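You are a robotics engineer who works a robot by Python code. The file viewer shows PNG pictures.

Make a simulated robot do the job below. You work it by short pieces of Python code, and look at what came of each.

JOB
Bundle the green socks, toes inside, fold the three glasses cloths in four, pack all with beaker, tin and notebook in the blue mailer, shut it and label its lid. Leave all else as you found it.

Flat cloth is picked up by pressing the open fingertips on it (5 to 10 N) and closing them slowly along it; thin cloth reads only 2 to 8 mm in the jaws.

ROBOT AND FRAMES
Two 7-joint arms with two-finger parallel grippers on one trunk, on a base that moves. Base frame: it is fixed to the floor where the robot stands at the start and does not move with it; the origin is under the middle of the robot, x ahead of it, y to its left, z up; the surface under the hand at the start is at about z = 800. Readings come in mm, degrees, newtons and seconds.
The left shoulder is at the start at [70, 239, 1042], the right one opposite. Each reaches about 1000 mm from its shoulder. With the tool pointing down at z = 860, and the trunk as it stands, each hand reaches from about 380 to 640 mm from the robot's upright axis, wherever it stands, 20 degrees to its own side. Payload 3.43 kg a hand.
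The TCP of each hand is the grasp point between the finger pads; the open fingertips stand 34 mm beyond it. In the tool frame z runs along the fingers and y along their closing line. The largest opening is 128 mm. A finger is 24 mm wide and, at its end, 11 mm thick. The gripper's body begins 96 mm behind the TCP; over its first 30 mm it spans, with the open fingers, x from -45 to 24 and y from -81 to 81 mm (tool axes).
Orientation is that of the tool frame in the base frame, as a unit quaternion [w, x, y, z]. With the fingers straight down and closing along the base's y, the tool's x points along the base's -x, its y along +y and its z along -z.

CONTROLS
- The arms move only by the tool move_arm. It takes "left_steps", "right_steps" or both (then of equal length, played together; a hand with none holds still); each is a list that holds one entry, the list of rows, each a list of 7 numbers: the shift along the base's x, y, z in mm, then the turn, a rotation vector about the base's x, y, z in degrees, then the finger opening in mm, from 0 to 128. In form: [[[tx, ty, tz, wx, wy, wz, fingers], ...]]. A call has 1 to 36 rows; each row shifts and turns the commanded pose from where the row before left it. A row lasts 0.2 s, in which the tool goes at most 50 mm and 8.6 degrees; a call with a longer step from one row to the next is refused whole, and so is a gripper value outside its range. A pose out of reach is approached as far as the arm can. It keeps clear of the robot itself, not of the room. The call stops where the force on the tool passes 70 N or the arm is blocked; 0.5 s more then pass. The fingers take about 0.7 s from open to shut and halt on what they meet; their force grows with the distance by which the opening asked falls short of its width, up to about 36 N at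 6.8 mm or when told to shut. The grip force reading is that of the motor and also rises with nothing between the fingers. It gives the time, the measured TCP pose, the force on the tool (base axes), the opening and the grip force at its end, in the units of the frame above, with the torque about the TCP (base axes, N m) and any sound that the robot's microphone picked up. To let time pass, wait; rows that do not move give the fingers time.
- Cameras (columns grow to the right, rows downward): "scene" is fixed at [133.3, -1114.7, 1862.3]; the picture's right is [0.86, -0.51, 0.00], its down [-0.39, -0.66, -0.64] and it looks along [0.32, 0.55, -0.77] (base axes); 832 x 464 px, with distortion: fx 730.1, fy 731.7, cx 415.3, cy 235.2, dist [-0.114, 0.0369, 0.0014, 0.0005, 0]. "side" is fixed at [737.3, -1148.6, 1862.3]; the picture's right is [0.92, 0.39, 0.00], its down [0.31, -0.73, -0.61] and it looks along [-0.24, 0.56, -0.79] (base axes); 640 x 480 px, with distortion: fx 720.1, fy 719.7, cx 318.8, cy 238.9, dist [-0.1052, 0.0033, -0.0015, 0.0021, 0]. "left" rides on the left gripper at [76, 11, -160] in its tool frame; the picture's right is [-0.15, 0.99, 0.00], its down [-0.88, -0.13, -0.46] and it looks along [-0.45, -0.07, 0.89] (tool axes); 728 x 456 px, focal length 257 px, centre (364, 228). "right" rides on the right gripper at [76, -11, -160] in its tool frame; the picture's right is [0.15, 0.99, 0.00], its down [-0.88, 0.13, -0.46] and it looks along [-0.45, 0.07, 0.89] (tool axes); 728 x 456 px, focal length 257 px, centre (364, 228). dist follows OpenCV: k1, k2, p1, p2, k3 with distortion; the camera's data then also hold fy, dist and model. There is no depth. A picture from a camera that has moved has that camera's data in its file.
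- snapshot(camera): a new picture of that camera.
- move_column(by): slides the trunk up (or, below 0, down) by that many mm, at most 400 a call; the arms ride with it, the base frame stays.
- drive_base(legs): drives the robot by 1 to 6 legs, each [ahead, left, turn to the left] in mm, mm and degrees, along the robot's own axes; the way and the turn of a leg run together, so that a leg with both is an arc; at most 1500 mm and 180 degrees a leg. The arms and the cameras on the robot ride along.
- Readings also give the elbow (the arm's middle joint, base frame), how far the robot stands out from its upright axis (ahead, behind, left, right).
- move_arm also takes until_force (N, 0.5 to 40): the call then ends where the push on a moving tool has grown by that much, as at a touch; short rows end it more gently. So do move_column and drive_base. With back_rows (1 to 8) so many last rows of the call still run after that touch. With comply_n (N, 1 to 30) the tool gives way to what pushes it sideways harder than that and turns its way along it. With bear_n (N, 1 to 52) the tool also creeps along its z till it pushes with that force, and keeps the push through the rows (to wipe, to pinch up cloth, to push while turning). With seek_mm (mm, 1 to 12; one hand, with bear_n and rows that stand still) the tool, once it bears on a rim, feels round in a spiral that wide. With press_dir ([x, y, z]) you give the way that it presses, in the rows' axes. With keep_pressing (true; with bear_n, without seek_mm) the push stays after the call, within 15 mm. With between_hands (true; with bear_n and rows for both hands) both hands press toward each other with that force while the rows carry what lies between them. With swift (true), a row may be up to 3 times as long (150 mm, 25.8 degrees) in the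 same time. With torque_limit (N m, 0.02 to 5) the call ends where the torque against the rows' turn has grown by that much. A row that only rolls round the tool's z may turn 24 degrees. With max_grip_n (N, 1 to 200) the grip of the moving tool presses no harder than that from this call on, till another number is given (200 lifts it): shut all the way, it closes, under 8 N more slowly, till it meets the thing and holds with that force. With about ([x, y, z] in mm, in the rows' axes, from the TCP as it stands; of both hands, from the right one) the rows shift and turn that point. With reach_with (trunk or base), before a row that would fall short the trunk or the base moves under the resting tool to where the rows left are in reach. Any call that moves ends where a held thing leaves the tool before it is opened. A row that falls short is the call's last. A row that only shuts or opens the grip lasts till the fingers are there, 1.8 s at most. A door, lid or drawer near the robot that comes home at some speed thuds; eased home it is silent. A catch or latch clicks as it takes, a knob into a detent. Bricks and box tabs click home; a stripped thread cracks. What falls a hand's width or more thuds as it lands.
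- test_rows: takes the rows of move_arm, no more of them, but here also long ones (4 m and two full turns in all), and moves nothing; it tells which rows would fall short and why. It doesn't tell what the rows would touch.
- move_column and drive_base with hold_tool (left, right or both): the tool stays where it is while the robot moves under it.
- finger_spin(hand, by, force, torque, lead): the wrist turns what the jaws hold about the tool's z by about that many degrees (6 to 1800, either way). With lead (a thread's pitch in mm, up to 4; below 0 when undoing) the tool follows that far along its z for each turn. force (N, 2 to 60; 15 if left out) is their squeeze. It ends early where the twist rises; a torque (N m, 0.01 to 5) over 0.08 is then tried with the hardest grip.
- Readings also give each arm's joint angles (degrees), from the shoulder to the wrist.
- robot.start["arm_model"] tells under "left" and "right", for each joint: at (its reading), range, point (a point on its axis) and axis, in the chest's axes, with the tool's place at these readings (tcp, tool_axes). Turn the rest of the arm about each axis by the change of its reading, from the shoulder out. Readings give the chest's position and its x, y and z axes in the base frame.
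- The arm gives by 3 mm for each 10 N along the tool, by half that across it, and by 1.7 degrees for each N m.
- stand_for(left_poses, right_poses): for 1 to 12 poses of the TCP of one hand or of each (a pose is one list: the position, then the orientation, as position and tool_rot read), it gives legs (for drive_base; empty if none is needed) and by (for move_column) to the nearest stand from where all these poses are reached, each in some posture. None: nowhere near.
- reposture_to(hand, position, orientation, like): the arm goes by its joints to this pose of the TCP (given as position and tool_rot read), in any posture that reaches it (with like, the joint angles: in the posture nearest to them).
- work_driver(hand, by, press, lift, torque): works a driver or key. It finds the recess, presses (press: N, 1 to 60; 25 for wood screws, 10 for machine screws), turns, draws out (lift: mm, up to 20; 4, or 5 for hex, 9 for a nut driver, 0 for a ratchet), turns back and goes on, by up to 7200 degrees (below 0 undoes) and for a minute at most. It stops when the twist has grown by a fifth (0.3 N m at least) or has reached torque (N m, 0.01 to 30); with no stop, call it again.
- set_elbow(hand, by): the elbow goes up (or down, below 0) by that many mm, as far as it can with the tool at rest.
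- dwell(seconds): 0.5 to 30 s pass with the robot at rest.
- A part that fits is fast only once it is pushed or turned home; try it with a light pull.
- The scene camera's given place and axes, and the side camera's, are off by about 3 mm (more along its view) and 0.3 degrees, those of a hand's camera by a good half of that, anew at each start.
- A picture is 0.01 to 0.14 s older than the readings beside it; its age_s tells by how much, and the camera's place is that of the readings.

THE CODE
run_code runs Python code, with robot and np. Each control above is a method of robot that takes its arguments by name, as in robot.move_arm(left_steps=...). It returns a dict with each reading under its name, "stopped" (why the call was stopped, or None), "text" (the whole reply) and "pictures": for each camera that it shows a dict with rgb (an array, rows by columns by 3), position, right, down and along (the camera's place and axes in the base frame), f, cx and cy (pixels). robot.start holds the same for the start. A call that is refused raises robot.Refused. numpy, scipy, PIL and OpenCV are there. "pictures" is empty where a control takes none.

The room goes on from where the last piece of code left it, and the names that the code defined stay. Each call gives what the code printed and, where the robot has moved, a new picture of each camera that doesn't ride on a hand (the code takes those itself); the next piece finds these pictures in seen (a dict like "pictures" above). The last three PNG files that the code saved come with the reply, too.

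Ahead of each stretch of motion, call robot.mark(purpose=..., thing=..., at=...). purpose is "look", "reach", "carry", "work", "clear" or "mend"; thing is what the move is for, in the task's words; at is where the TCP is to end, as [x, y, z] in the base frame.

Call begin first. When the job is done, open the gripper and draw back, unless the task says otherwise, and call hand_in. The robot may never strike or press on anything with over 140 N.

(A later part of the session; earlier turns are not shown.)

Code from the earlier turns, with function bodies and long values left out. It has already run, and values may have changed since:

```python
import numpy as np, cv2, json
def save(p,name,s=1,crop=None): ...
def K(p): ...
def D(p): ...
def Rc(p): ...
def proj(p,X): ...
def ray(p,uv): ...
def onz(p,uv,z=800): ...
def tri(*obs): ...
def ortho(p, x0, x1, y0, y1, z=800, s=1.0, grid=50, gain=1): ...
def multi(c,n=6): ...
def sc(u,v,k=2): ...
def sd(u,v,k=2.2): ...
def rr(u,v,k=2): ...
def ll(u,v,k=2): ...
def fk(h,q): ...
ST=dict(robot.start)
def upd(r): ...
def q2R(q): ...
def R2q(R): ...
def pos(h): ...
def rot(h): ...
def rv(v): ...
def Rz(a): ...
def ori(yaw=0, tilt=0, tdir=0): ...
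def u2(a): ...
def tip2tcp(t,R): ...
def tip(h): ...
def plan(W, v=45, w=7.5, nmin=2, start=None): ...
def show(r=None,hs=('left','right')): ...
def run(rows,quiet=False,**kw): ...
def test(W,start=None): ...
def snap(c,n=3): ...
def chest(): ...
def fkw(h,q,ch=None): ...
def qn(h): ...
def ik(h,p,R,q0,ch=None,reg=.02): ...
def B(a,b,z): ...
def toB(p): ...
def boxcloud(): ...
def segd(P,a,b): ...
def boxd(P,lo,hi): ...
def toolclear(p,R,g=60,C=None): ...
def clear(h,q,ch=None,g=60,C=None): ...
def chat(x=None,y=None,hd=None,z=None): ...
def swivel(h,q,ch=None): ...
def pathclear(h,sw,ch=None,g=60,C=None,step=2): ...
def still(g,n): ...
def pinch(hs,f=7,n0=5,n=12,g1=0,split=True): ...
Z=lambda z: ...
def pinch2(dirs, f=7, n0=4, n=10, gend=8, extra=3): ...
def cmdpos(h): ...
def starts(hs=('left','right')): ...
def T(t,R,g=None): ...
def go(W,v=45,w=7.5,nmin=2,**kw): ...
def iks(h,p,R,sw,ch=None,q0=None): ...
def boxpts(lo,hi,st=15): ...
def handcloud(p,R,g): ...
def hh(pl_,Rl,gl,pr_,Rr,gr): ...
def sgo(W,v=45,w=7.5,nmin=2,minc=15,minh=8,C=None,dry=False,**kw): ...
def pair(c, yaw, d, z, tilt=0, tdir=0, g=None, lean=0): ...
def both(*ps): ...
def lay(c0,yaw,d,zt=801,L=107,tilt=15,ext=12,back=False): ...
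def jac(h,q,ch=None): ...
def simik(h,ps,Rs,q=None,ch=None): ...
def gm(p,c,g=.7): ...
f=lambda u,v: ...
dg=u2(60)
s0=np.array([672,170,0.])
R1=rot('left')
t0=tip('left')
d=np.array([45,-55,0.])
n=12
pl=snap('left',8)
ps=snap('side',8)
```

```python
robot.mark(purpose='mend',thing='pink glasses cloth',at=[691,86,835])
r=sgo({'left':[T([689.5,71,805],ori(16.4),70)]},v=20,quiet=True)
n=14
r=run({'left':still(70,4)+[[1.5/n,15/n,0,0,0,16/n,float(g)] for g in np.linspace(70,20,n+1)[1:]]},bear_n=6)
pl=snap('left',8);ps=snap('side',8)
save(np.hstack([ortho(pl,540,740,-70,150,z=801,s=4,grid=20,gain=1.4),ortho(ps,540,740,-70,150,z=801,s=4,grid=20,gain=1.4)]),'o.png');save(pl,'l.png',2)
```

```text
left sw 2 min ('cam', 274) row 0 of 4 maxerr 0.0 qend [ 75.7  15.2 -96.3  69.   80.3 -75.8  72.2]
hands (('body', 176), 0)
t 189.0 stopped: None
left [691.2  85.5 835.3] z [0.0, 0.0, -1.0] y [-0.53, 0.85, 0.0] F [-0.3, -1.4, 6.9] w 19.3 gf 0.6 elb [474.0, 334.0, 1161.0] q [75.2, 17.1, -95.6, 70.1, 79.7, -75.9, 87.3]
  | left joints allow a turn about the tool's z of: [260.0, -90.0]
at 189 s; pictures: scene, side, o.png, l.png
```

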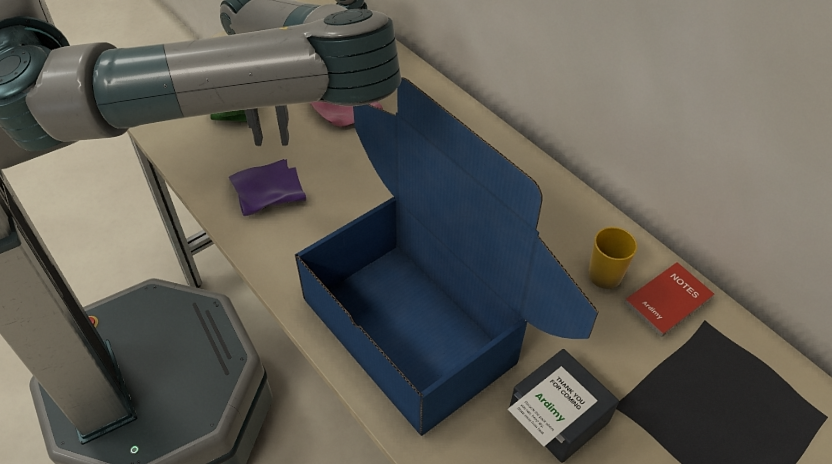

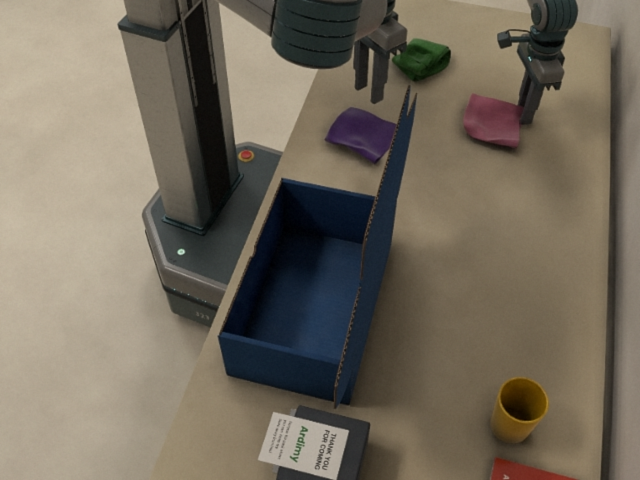

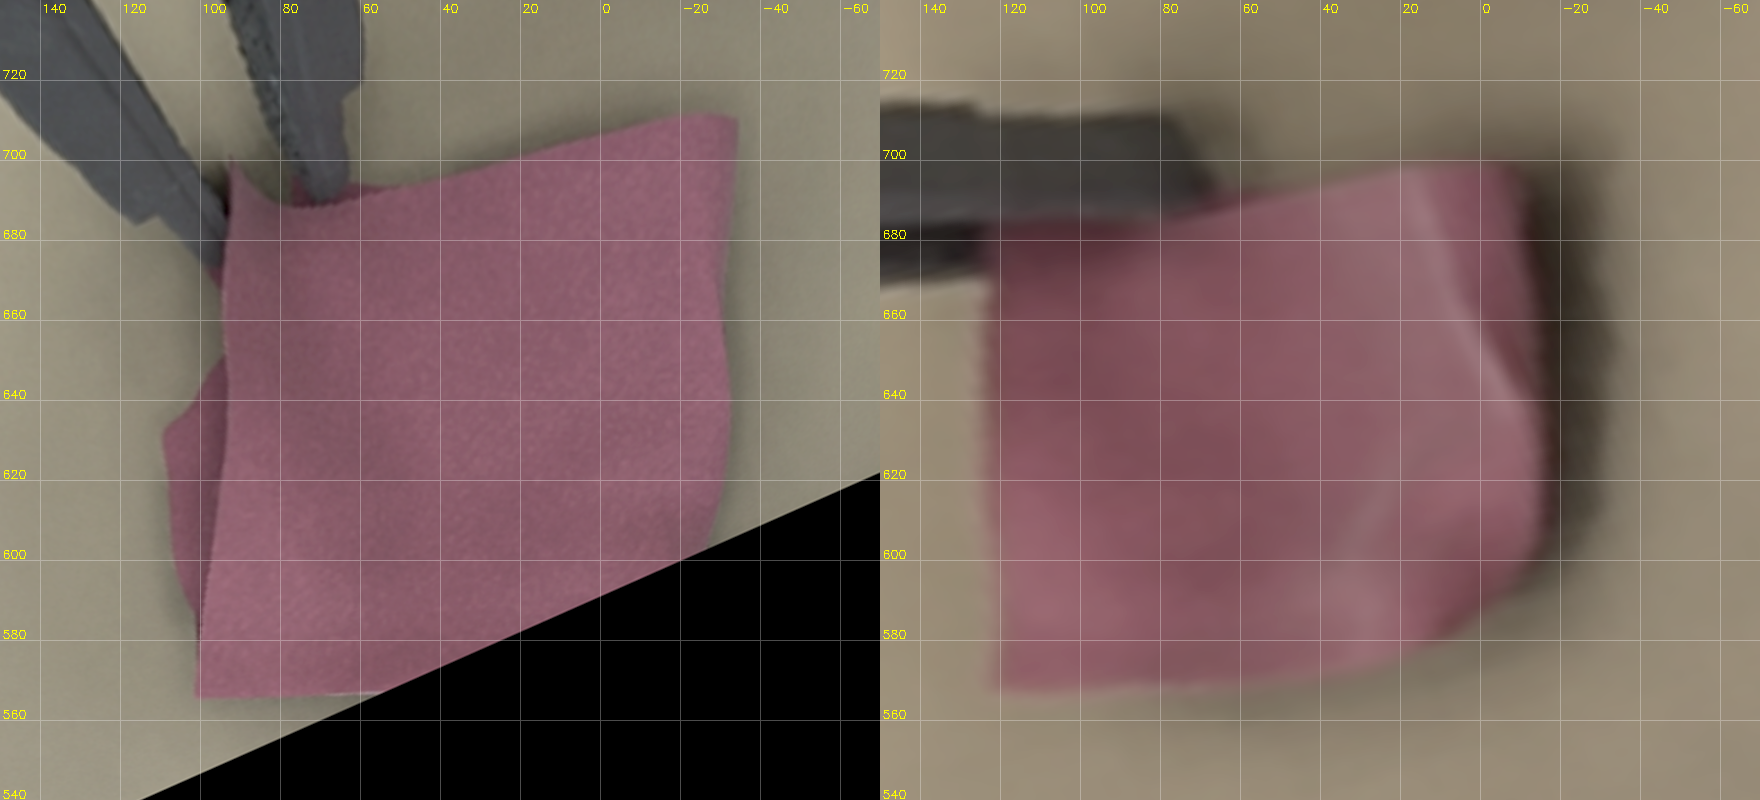

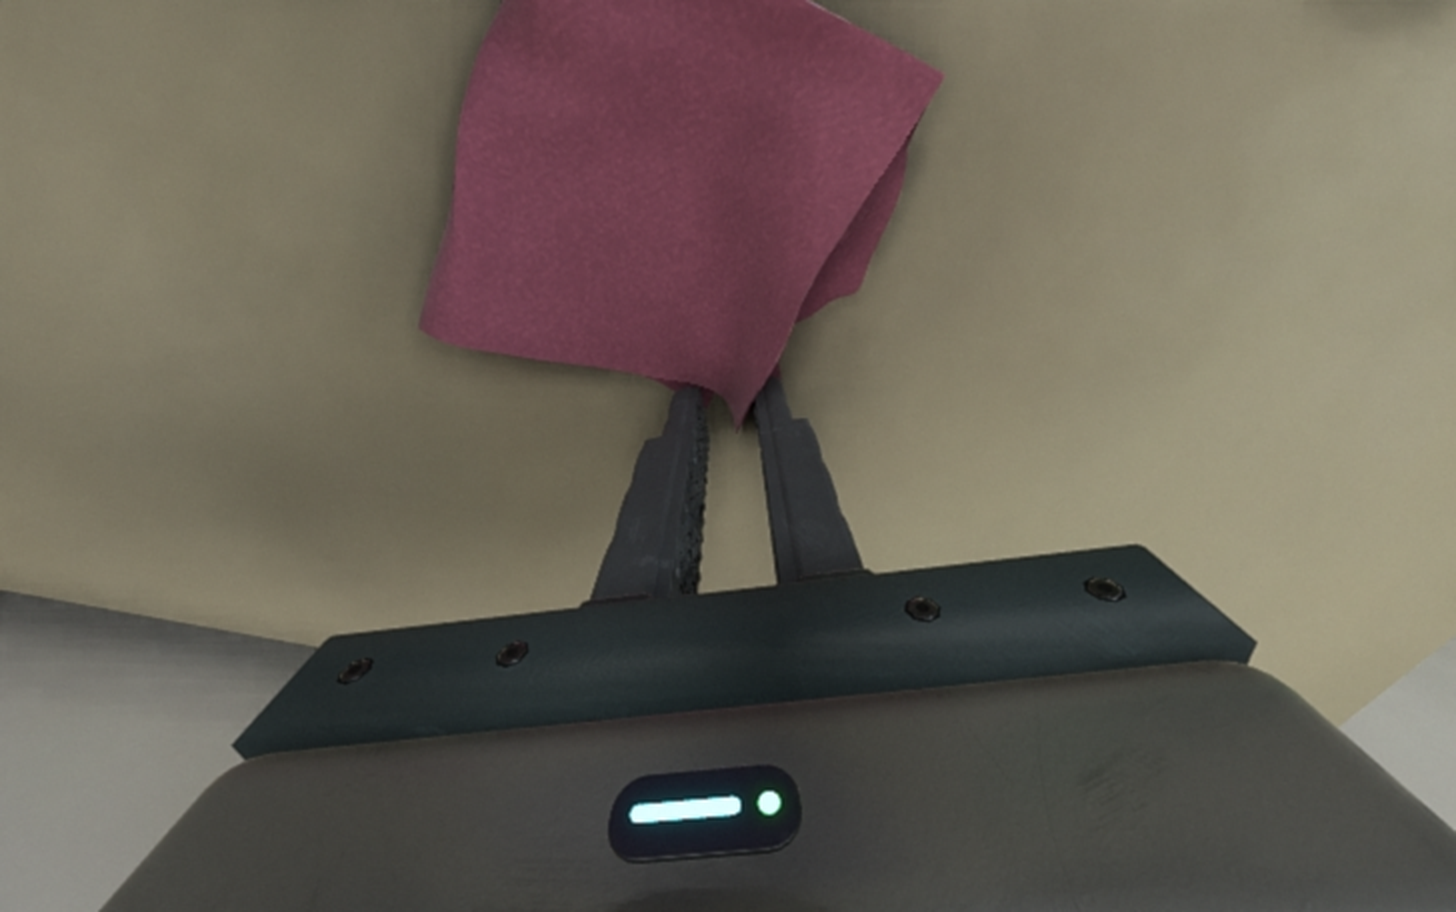

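```python
robot.mark(purpose='clear',thing='pink glasses cloth',at=[640,170,870])
r=sgo({'left':[T([693,87,835],ori(30),22),T([680,120,860],ori(-5),60),T([635,165,845],ori(-70,20,-90),110)]},v=35,w=8.3)
pl=snap('left',8);ps=snap('side',8)
save(ortho(pl,540,740,-70,150,z=801,s=4,grid=20,gain=1.4),'o.png');save(gm(pl,(250,150,490,300),.6),'l.png',6)
```

```text
left sw 1 min ('cam', 276) row 0 of 15 maxerr 0.0 qend [ 73.7  40.4 -91.1  90.2  91.2 -63.5 -23.4]
hands (('body', 192), 2)
t 193.2 stopped: None
left [634.8 177.  876.4] z [-0.0, -0.35, -0.94] y [0.94, 0.32, -0.12] F [0.0, -0.5, 0.5] w 108.4 gf 0.0 elb [400.0, 496.0, 1171.0] q [73.2, 41.0, -90.1, 91.2, 90.7, -63.8, -22.9]
  | left joints allow a turn about the tool's z of: [140.0, -190.0]
at 193 s; pictures: scene, side, o.png, l.png
```

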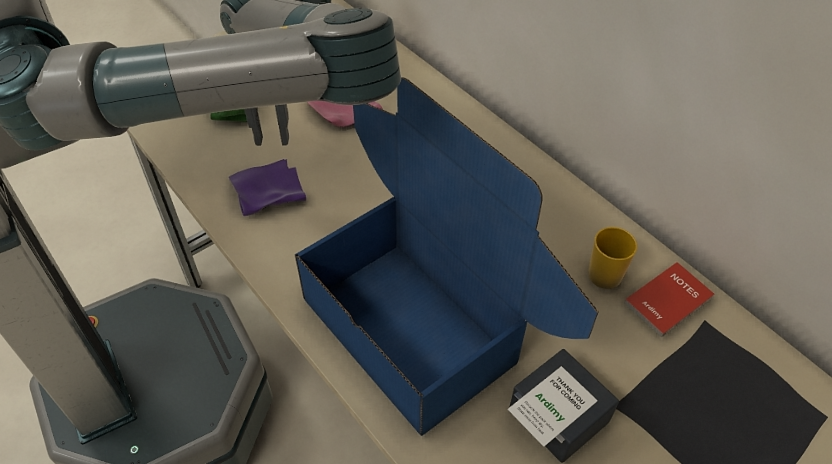

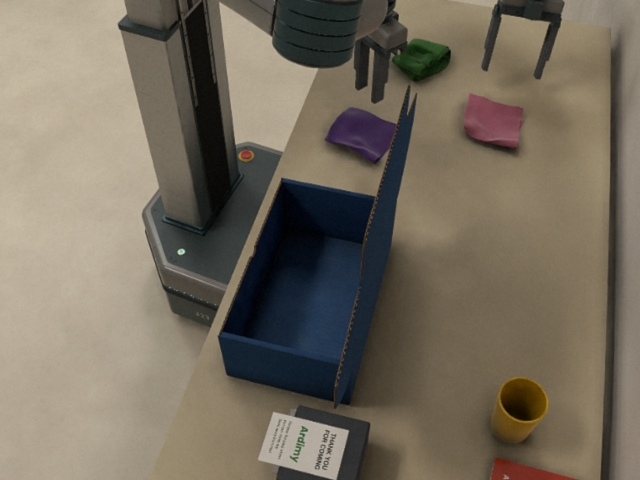

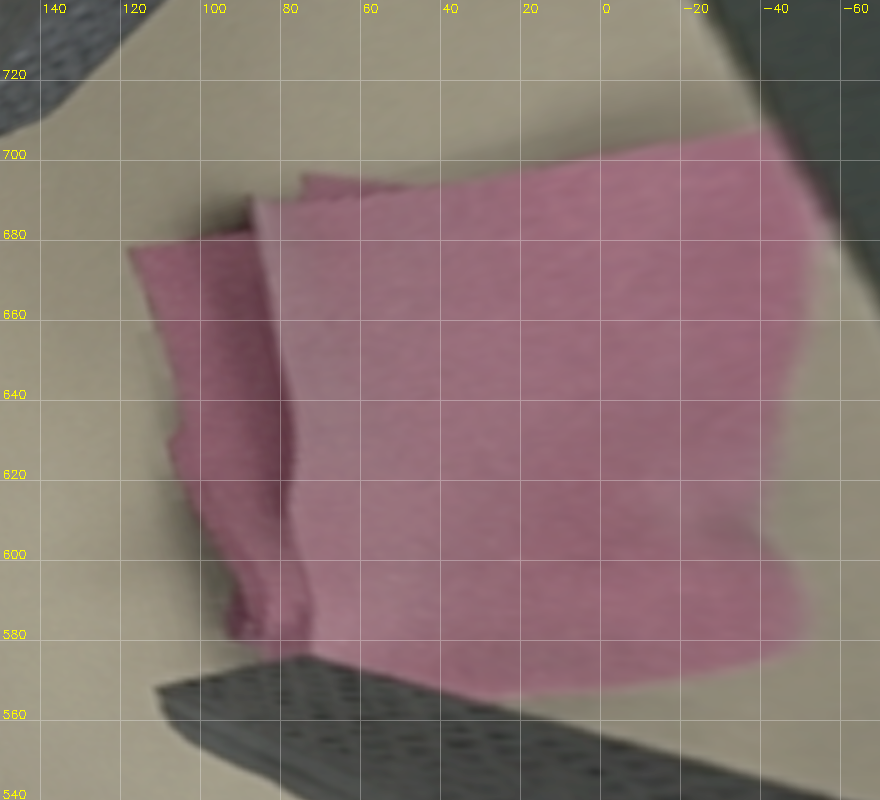

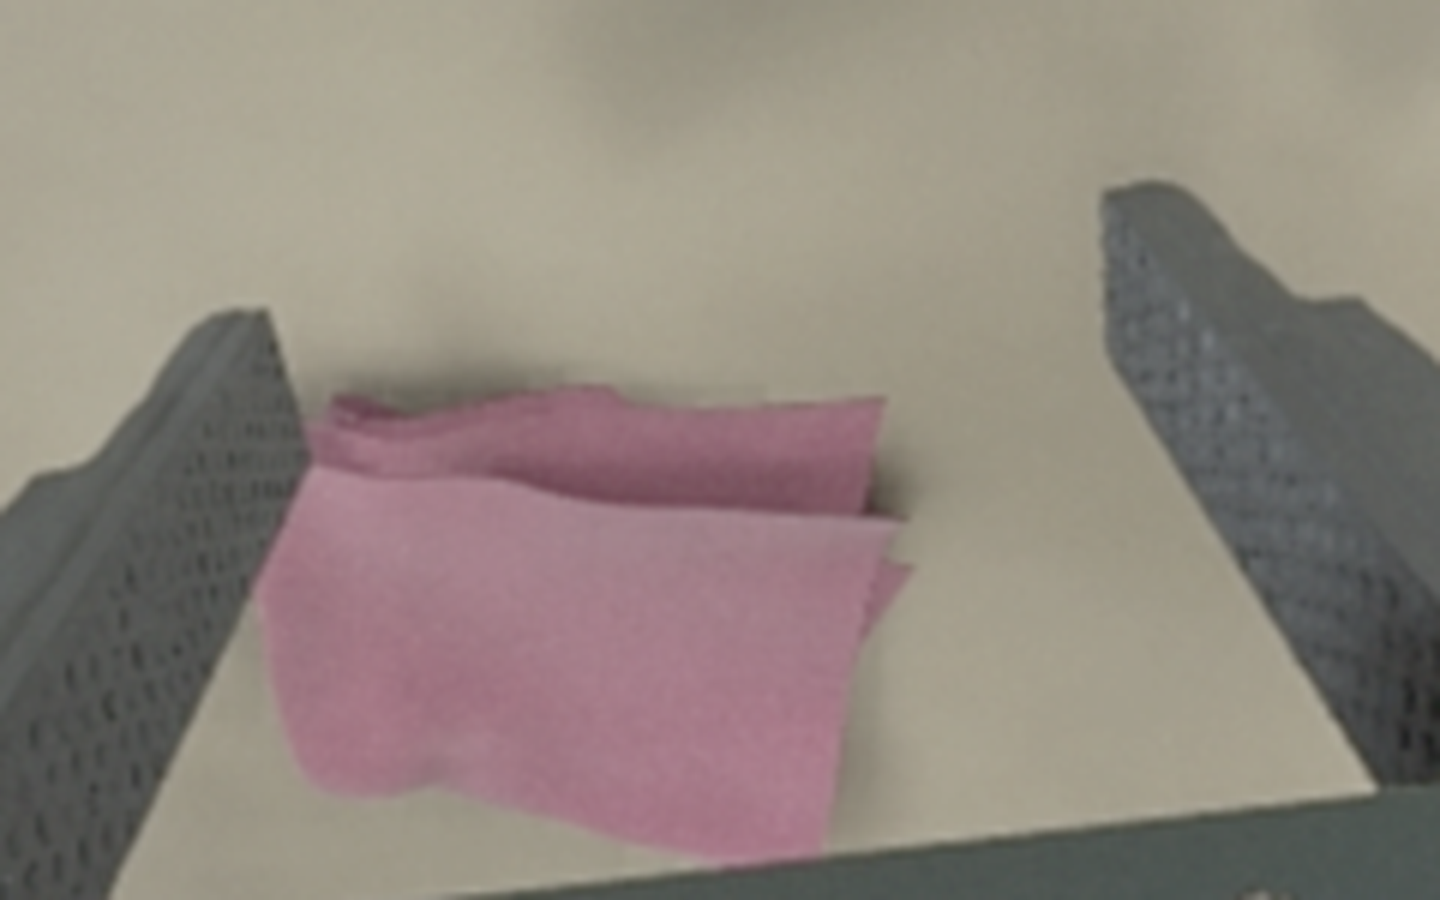

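```python
robot.mark(purpose='mend',thing='pink glasses cloth',at=[662,110,835])
r=sgo({'left':[T([658,122,835],ori(-84,3,-90),30),T([661,111,805],ori(-88),24)]},v=25,quiet=True)
r=pinch2({'left':np.zeros(3)},f=5,n0=4,n=7,gend=6)
pl=snap('left');save(pl,'l0.png',2)
r=sgo({'left':[T([661,105,840],ori(-88)),T([664,70,885],ori(-88)),T([668,15,912],ori(-88))]},v=22)
pl=snap('left',8);ps=snap('side',8)
save(pl,'l.png',2);save(gm(ps,(430,30,580,170)),'a.png',6)
```

```text
left sw 0 min ('body', 320) row 6 of 6 maxerr 0.0 qend [ 74.5  22.2 -94.8  79.   77.5 -77.1 -29.2]
hands (('body', 223), 6)
t 204.2 stopped: None
left [661.3 110.7 836. ] z [-0.0, 0.0, -1.0] y [1.0, 0.04, 0.0] F [-1.7, 0.7, 5.2] w 0.0 gf 25.3 elb [467.0, 372.0, 1173.0] q [76.9, 22.2, -99.3, 79.5, 80.0, -73.9, -28.3]
  | left_mean force: [-0.33, -0.07, 4.7]
  | right_mean force: [0.42, 0.25, -0.29]
  | left joints allow a turn about the tool's z of: [140.0, -200.0]
left sw 5 min ('body', 228) row 9 of 9 maxerr 0.0 qend [ 85.9  12.3 -97.5  76.3  88.  -81.  -23.6]
hands (('body', 135), 9)
t 207.1 stopped: None
left [667.6  16.  944.8] z [-0.0, -0.0, -1.0] y [1.0, 0.04, -0.0] F [-0.3, 0.1, 0.1] w 0.0 gf 25.5 elb [492.0, 306.0, 1228.0] q [84.5, 13.3, -94.8, 77.8, 86.0, -82.8, -22.9]
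  | left joints allow a turn about the tool's z of: [140.0, -190.0]
at 207 s; pictures: scene, side, l0.png, l.png, a.png
```

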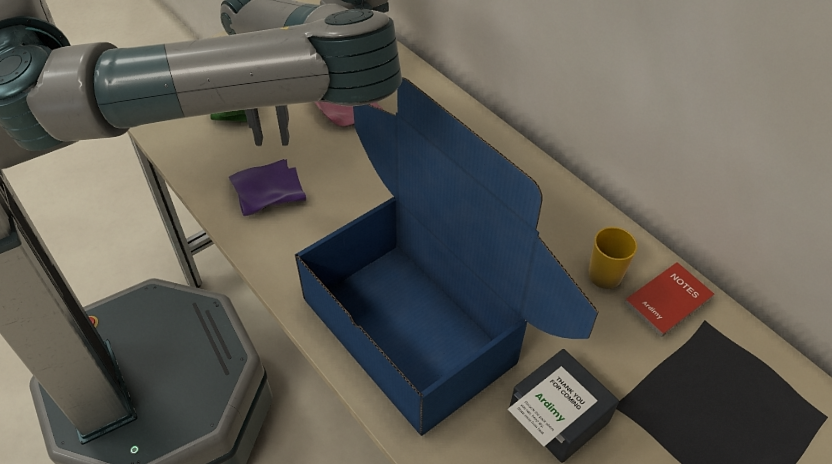

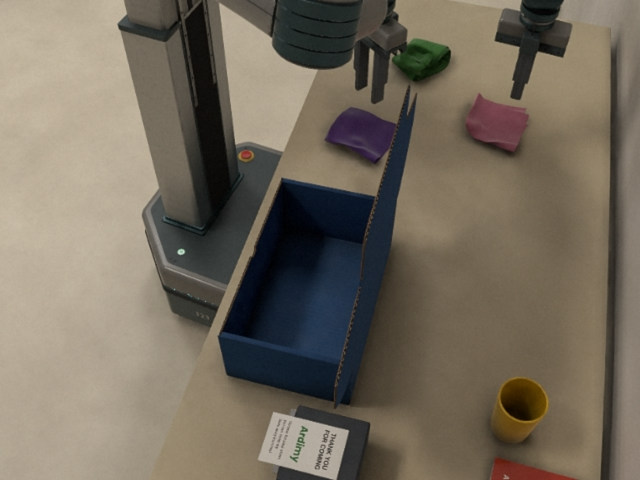

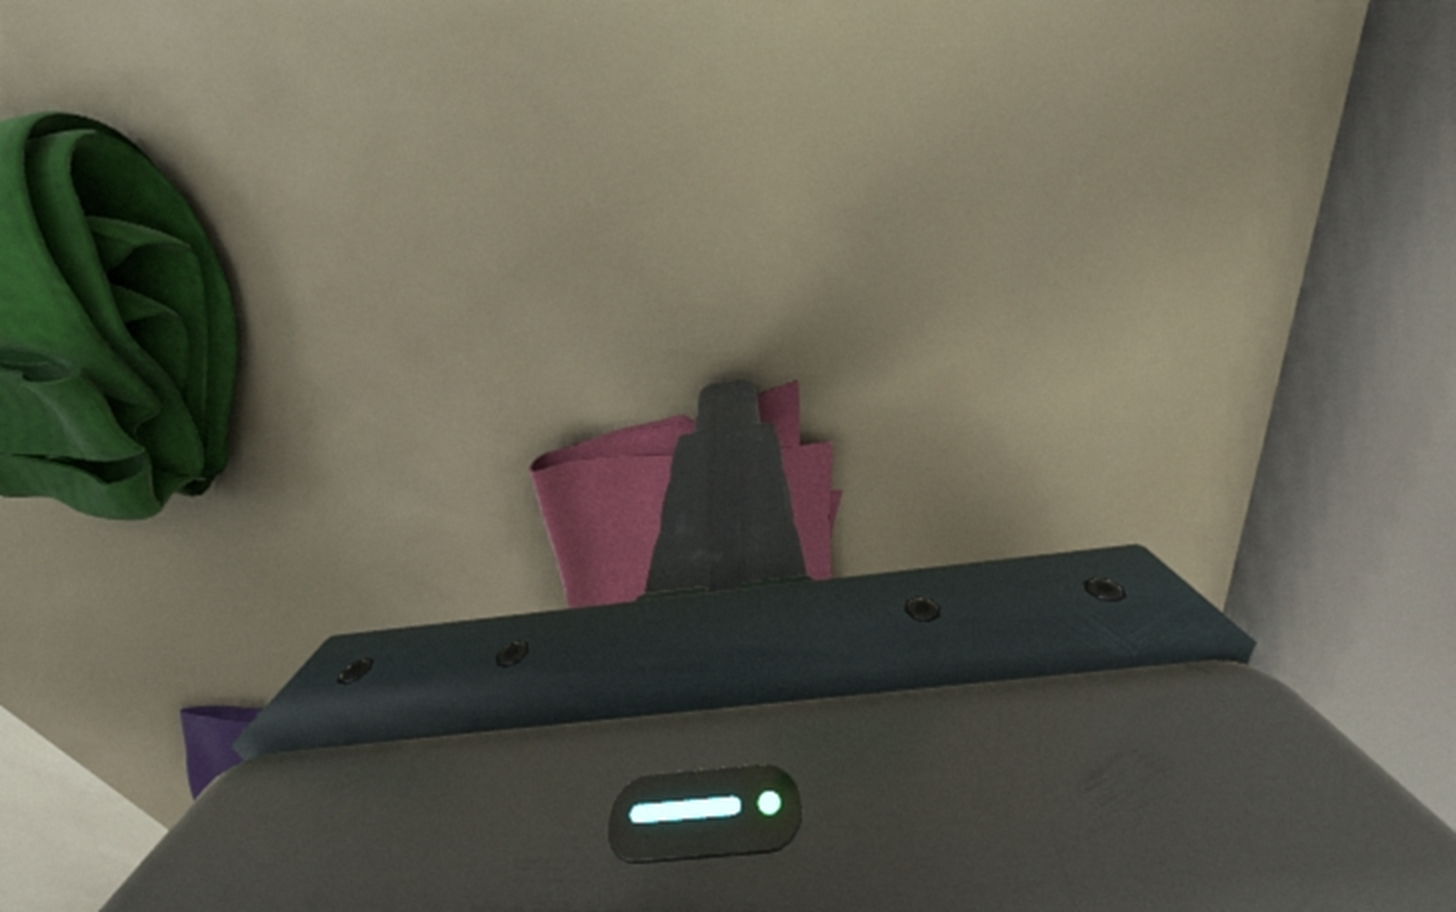

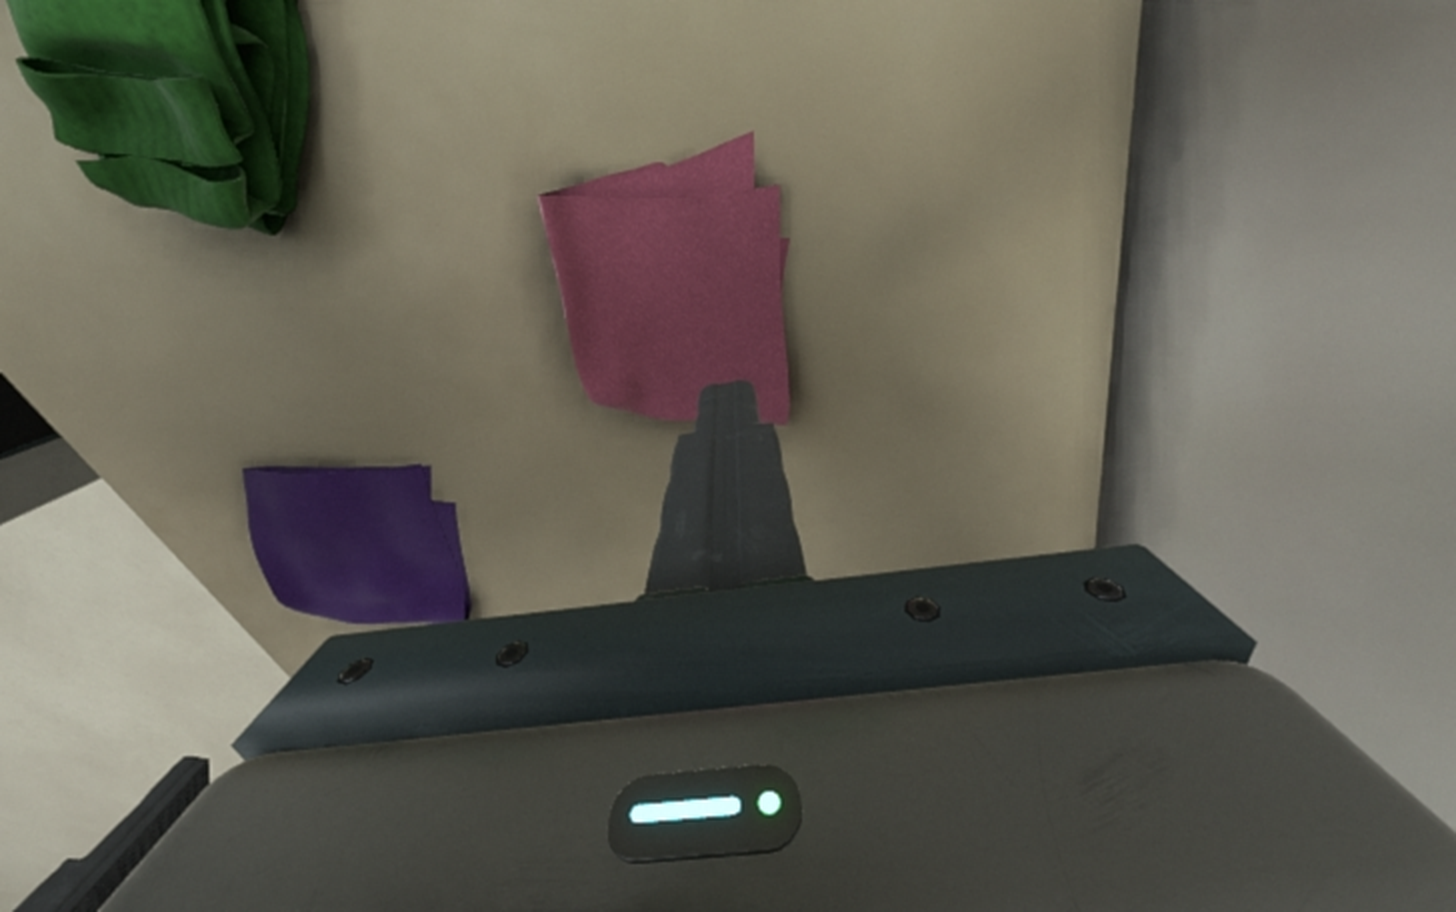

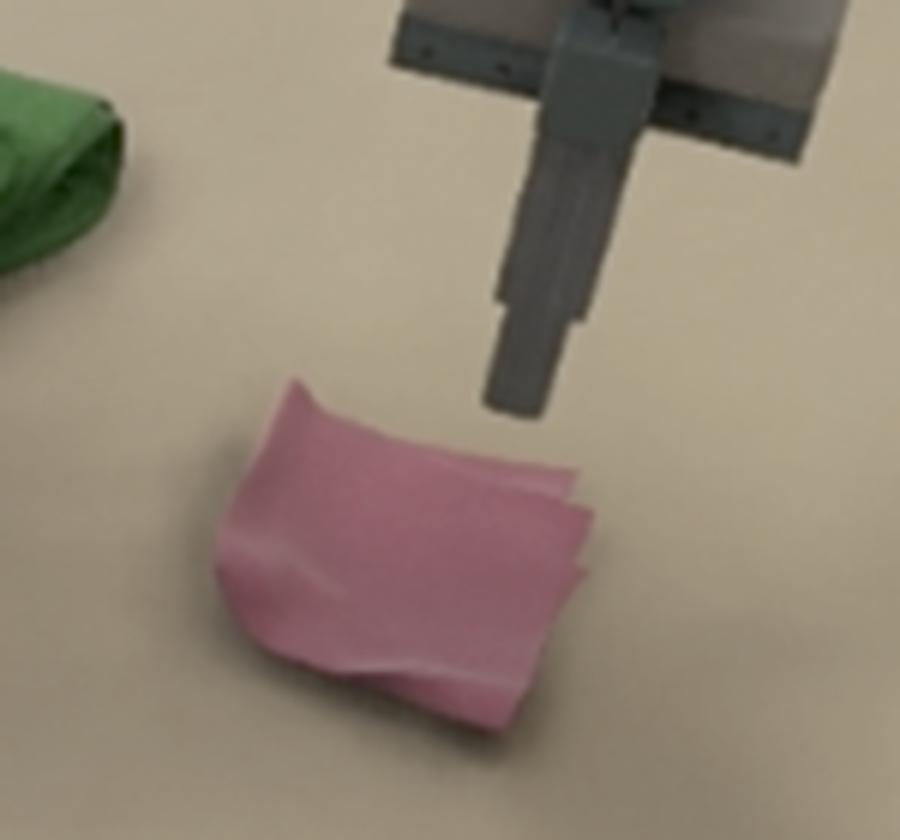

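```python
import inspect
a=snap('scene',4); b=snap('side',4); l=snap('left',4); r=snap('right',4)
save(a,'a.png',2); save(l,'l.png',2); save(b,'b.png',2)
```

```text
at 207 s; pictures: a.png, l.png, b.png
```

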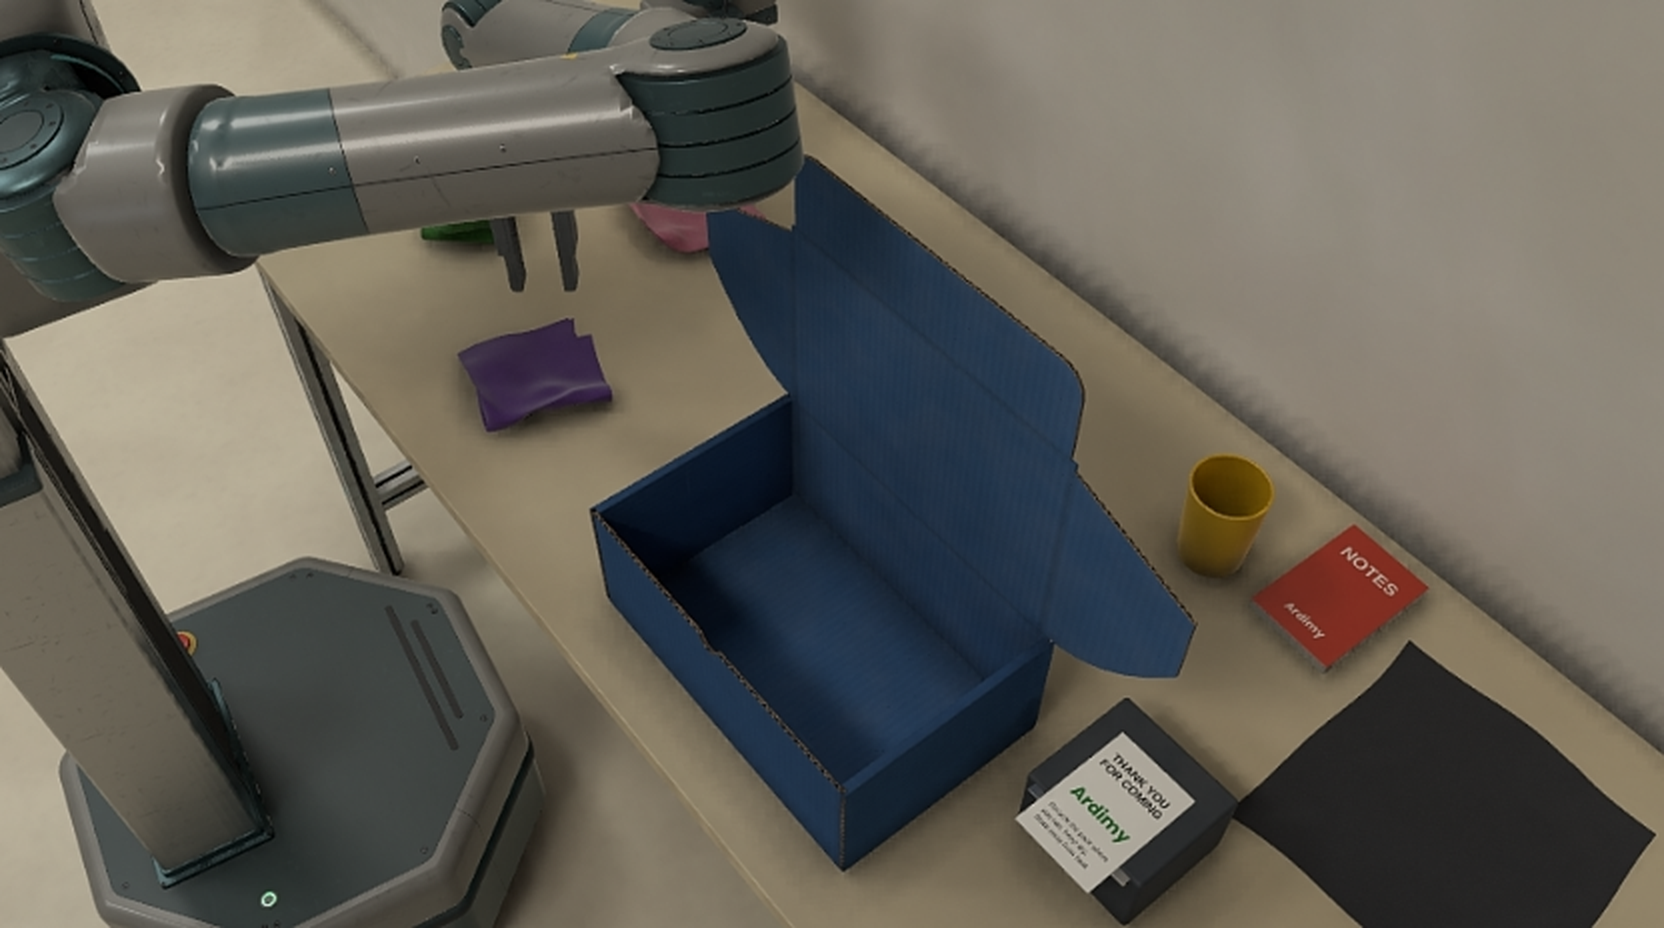

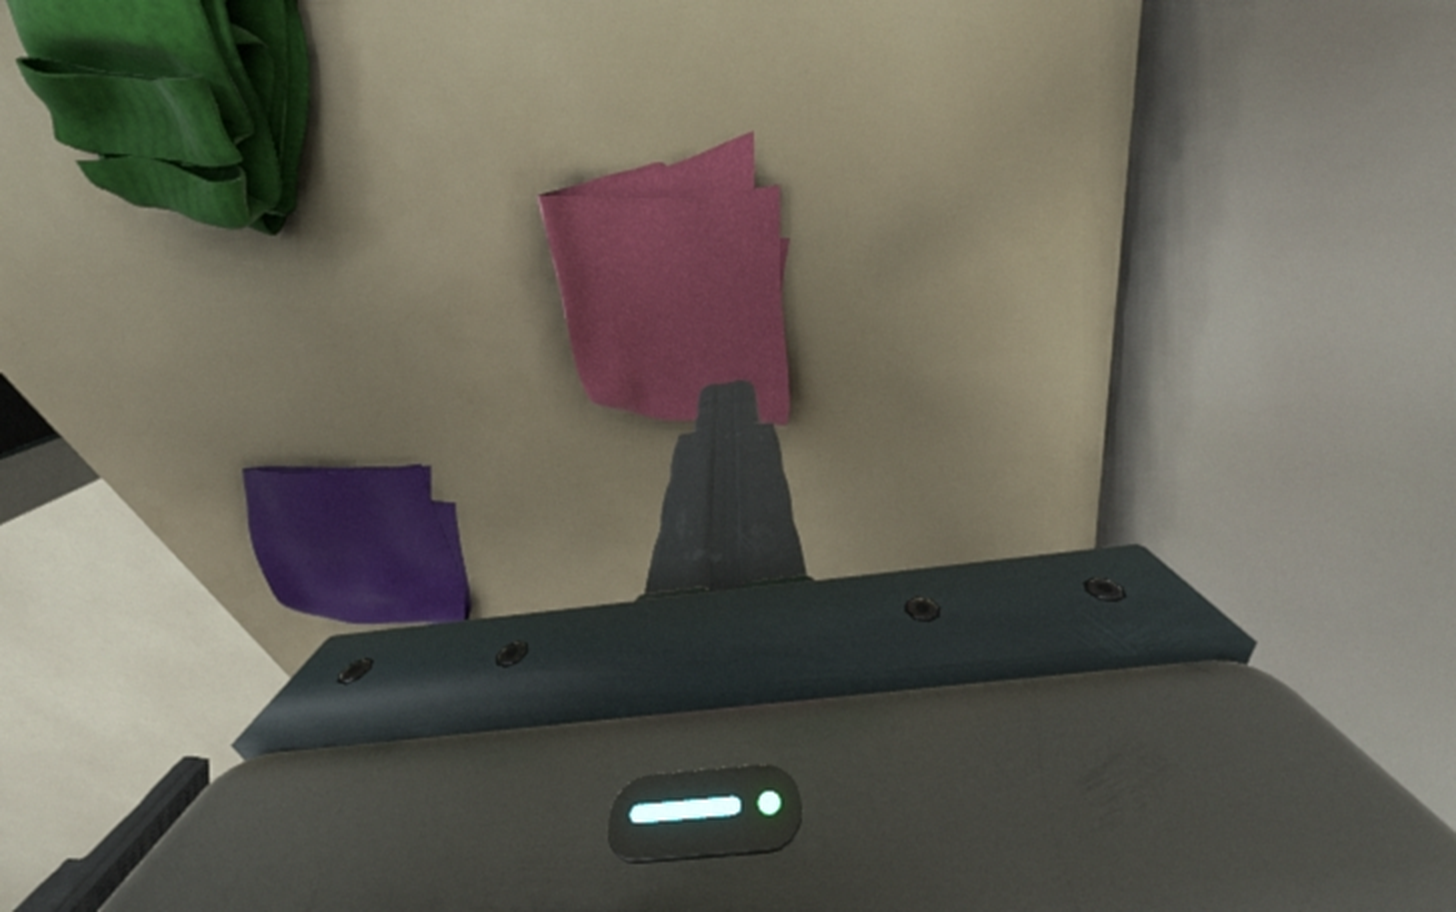

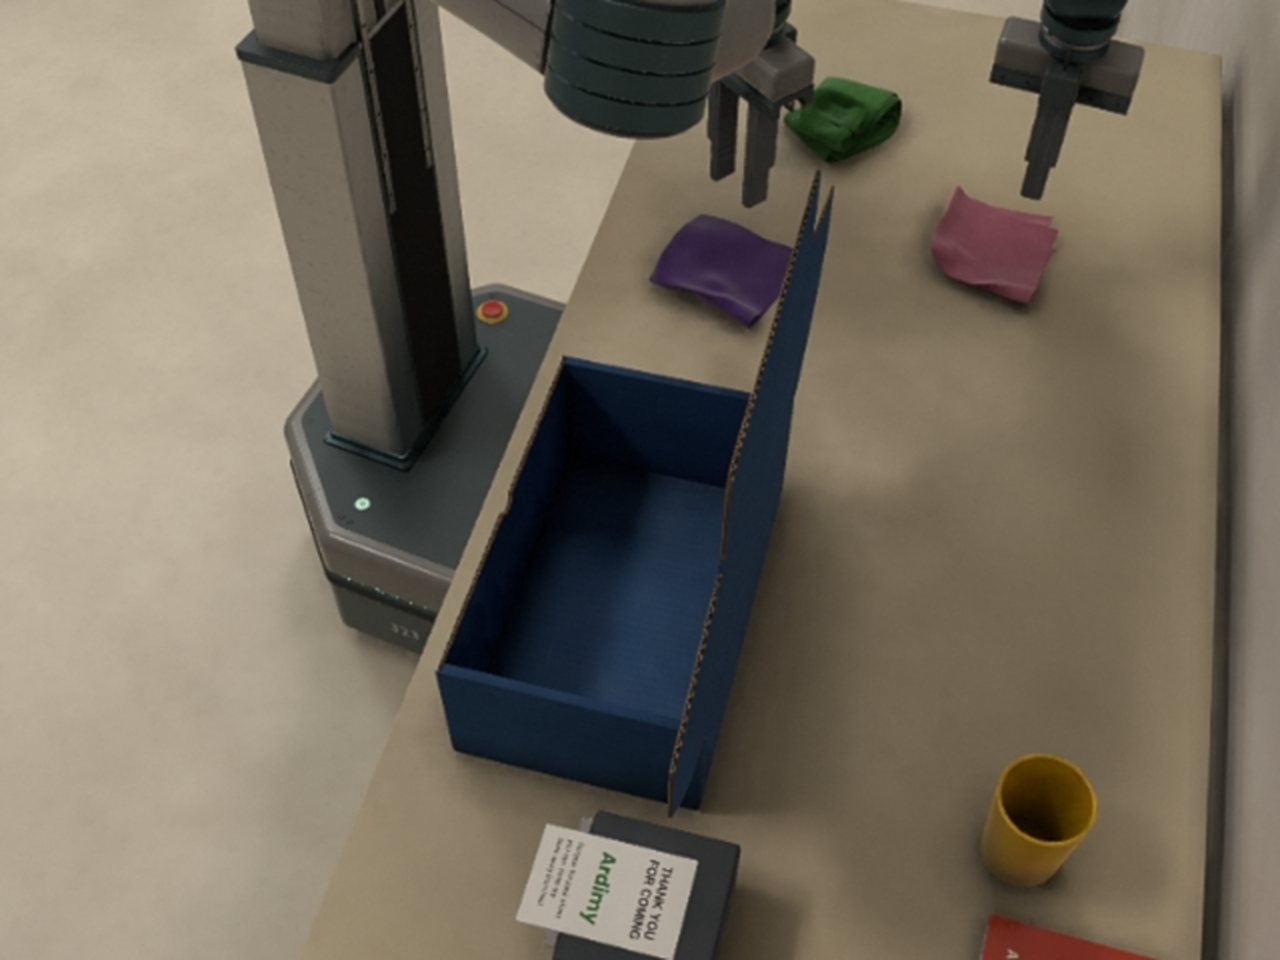

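```python
l=snap('left',12); b=snap('side',12); r=snap('right',12)
save(ortho(l,540,740,-70,150,z=806,s=5,grid=20,gain=1.5),'l.png')
save(gm(b,(450,80,550,165),.7),'b.png',10)
save(r,'r.png',2)
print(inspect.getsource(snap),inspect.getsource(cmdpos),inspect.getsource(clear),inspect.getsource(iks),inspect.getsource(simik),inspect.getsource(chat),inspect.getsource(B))
print(ST.keys())
```

```text
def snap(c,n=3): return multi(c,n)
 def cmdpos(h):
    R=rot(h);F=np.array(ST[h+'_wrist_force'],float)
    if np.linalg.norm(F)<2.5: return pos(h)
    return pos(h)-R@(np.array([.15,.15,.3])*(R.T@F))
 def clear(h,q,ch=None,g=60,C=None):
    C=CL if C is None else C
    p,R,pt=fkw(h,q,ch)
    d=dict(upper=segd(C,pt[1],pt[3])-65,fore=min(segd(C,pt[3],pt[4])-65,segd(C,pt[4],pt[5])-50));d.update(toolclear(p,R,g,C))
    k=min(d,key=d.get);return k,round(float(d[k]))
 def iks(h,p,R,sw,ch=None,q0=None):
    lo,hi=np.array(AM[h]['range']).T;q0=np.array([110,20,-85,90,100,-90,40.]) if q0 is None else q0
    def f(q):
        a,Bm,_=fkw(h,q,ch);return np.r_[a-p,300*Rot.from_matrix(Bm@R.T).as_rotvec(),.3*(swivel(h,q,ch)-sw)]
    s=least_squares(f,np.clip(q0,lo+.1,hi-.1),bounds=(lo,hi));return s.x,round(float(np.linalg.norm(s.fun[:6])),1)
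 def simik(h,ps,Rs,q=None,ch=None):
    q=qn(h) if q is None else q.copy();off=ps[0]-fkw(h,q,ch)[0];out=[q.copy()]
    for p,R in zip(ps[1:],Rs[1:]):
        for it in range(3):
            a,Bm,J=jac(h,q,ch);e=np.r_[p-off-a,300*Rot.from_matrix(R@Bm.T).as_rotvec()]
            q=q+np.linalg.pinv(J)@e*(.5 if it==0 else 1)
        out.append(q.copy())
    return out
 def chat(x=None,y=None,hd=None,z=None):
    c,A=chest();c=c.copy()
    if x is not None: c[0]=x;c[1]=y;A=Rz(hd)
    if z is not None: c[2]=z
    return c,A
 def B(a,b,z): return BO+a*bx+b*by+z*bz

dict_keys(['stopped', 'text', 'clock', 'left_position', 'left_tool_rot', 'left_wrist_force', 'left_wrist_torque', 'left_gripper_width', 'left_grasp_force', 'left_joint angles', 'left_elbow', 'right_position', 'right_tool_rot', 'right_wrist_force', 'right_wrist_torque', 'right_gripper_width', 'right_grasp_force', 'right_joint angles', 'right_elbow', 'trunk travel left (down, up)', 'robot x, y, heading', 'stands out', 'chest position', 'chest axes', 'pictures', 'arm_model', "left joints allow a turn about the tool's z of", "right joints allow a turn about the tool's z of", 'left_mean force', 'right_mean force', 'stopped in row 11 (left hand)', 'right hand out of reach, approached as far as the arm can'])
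at 207 s; pictures: l.png, b.png, r.png
```

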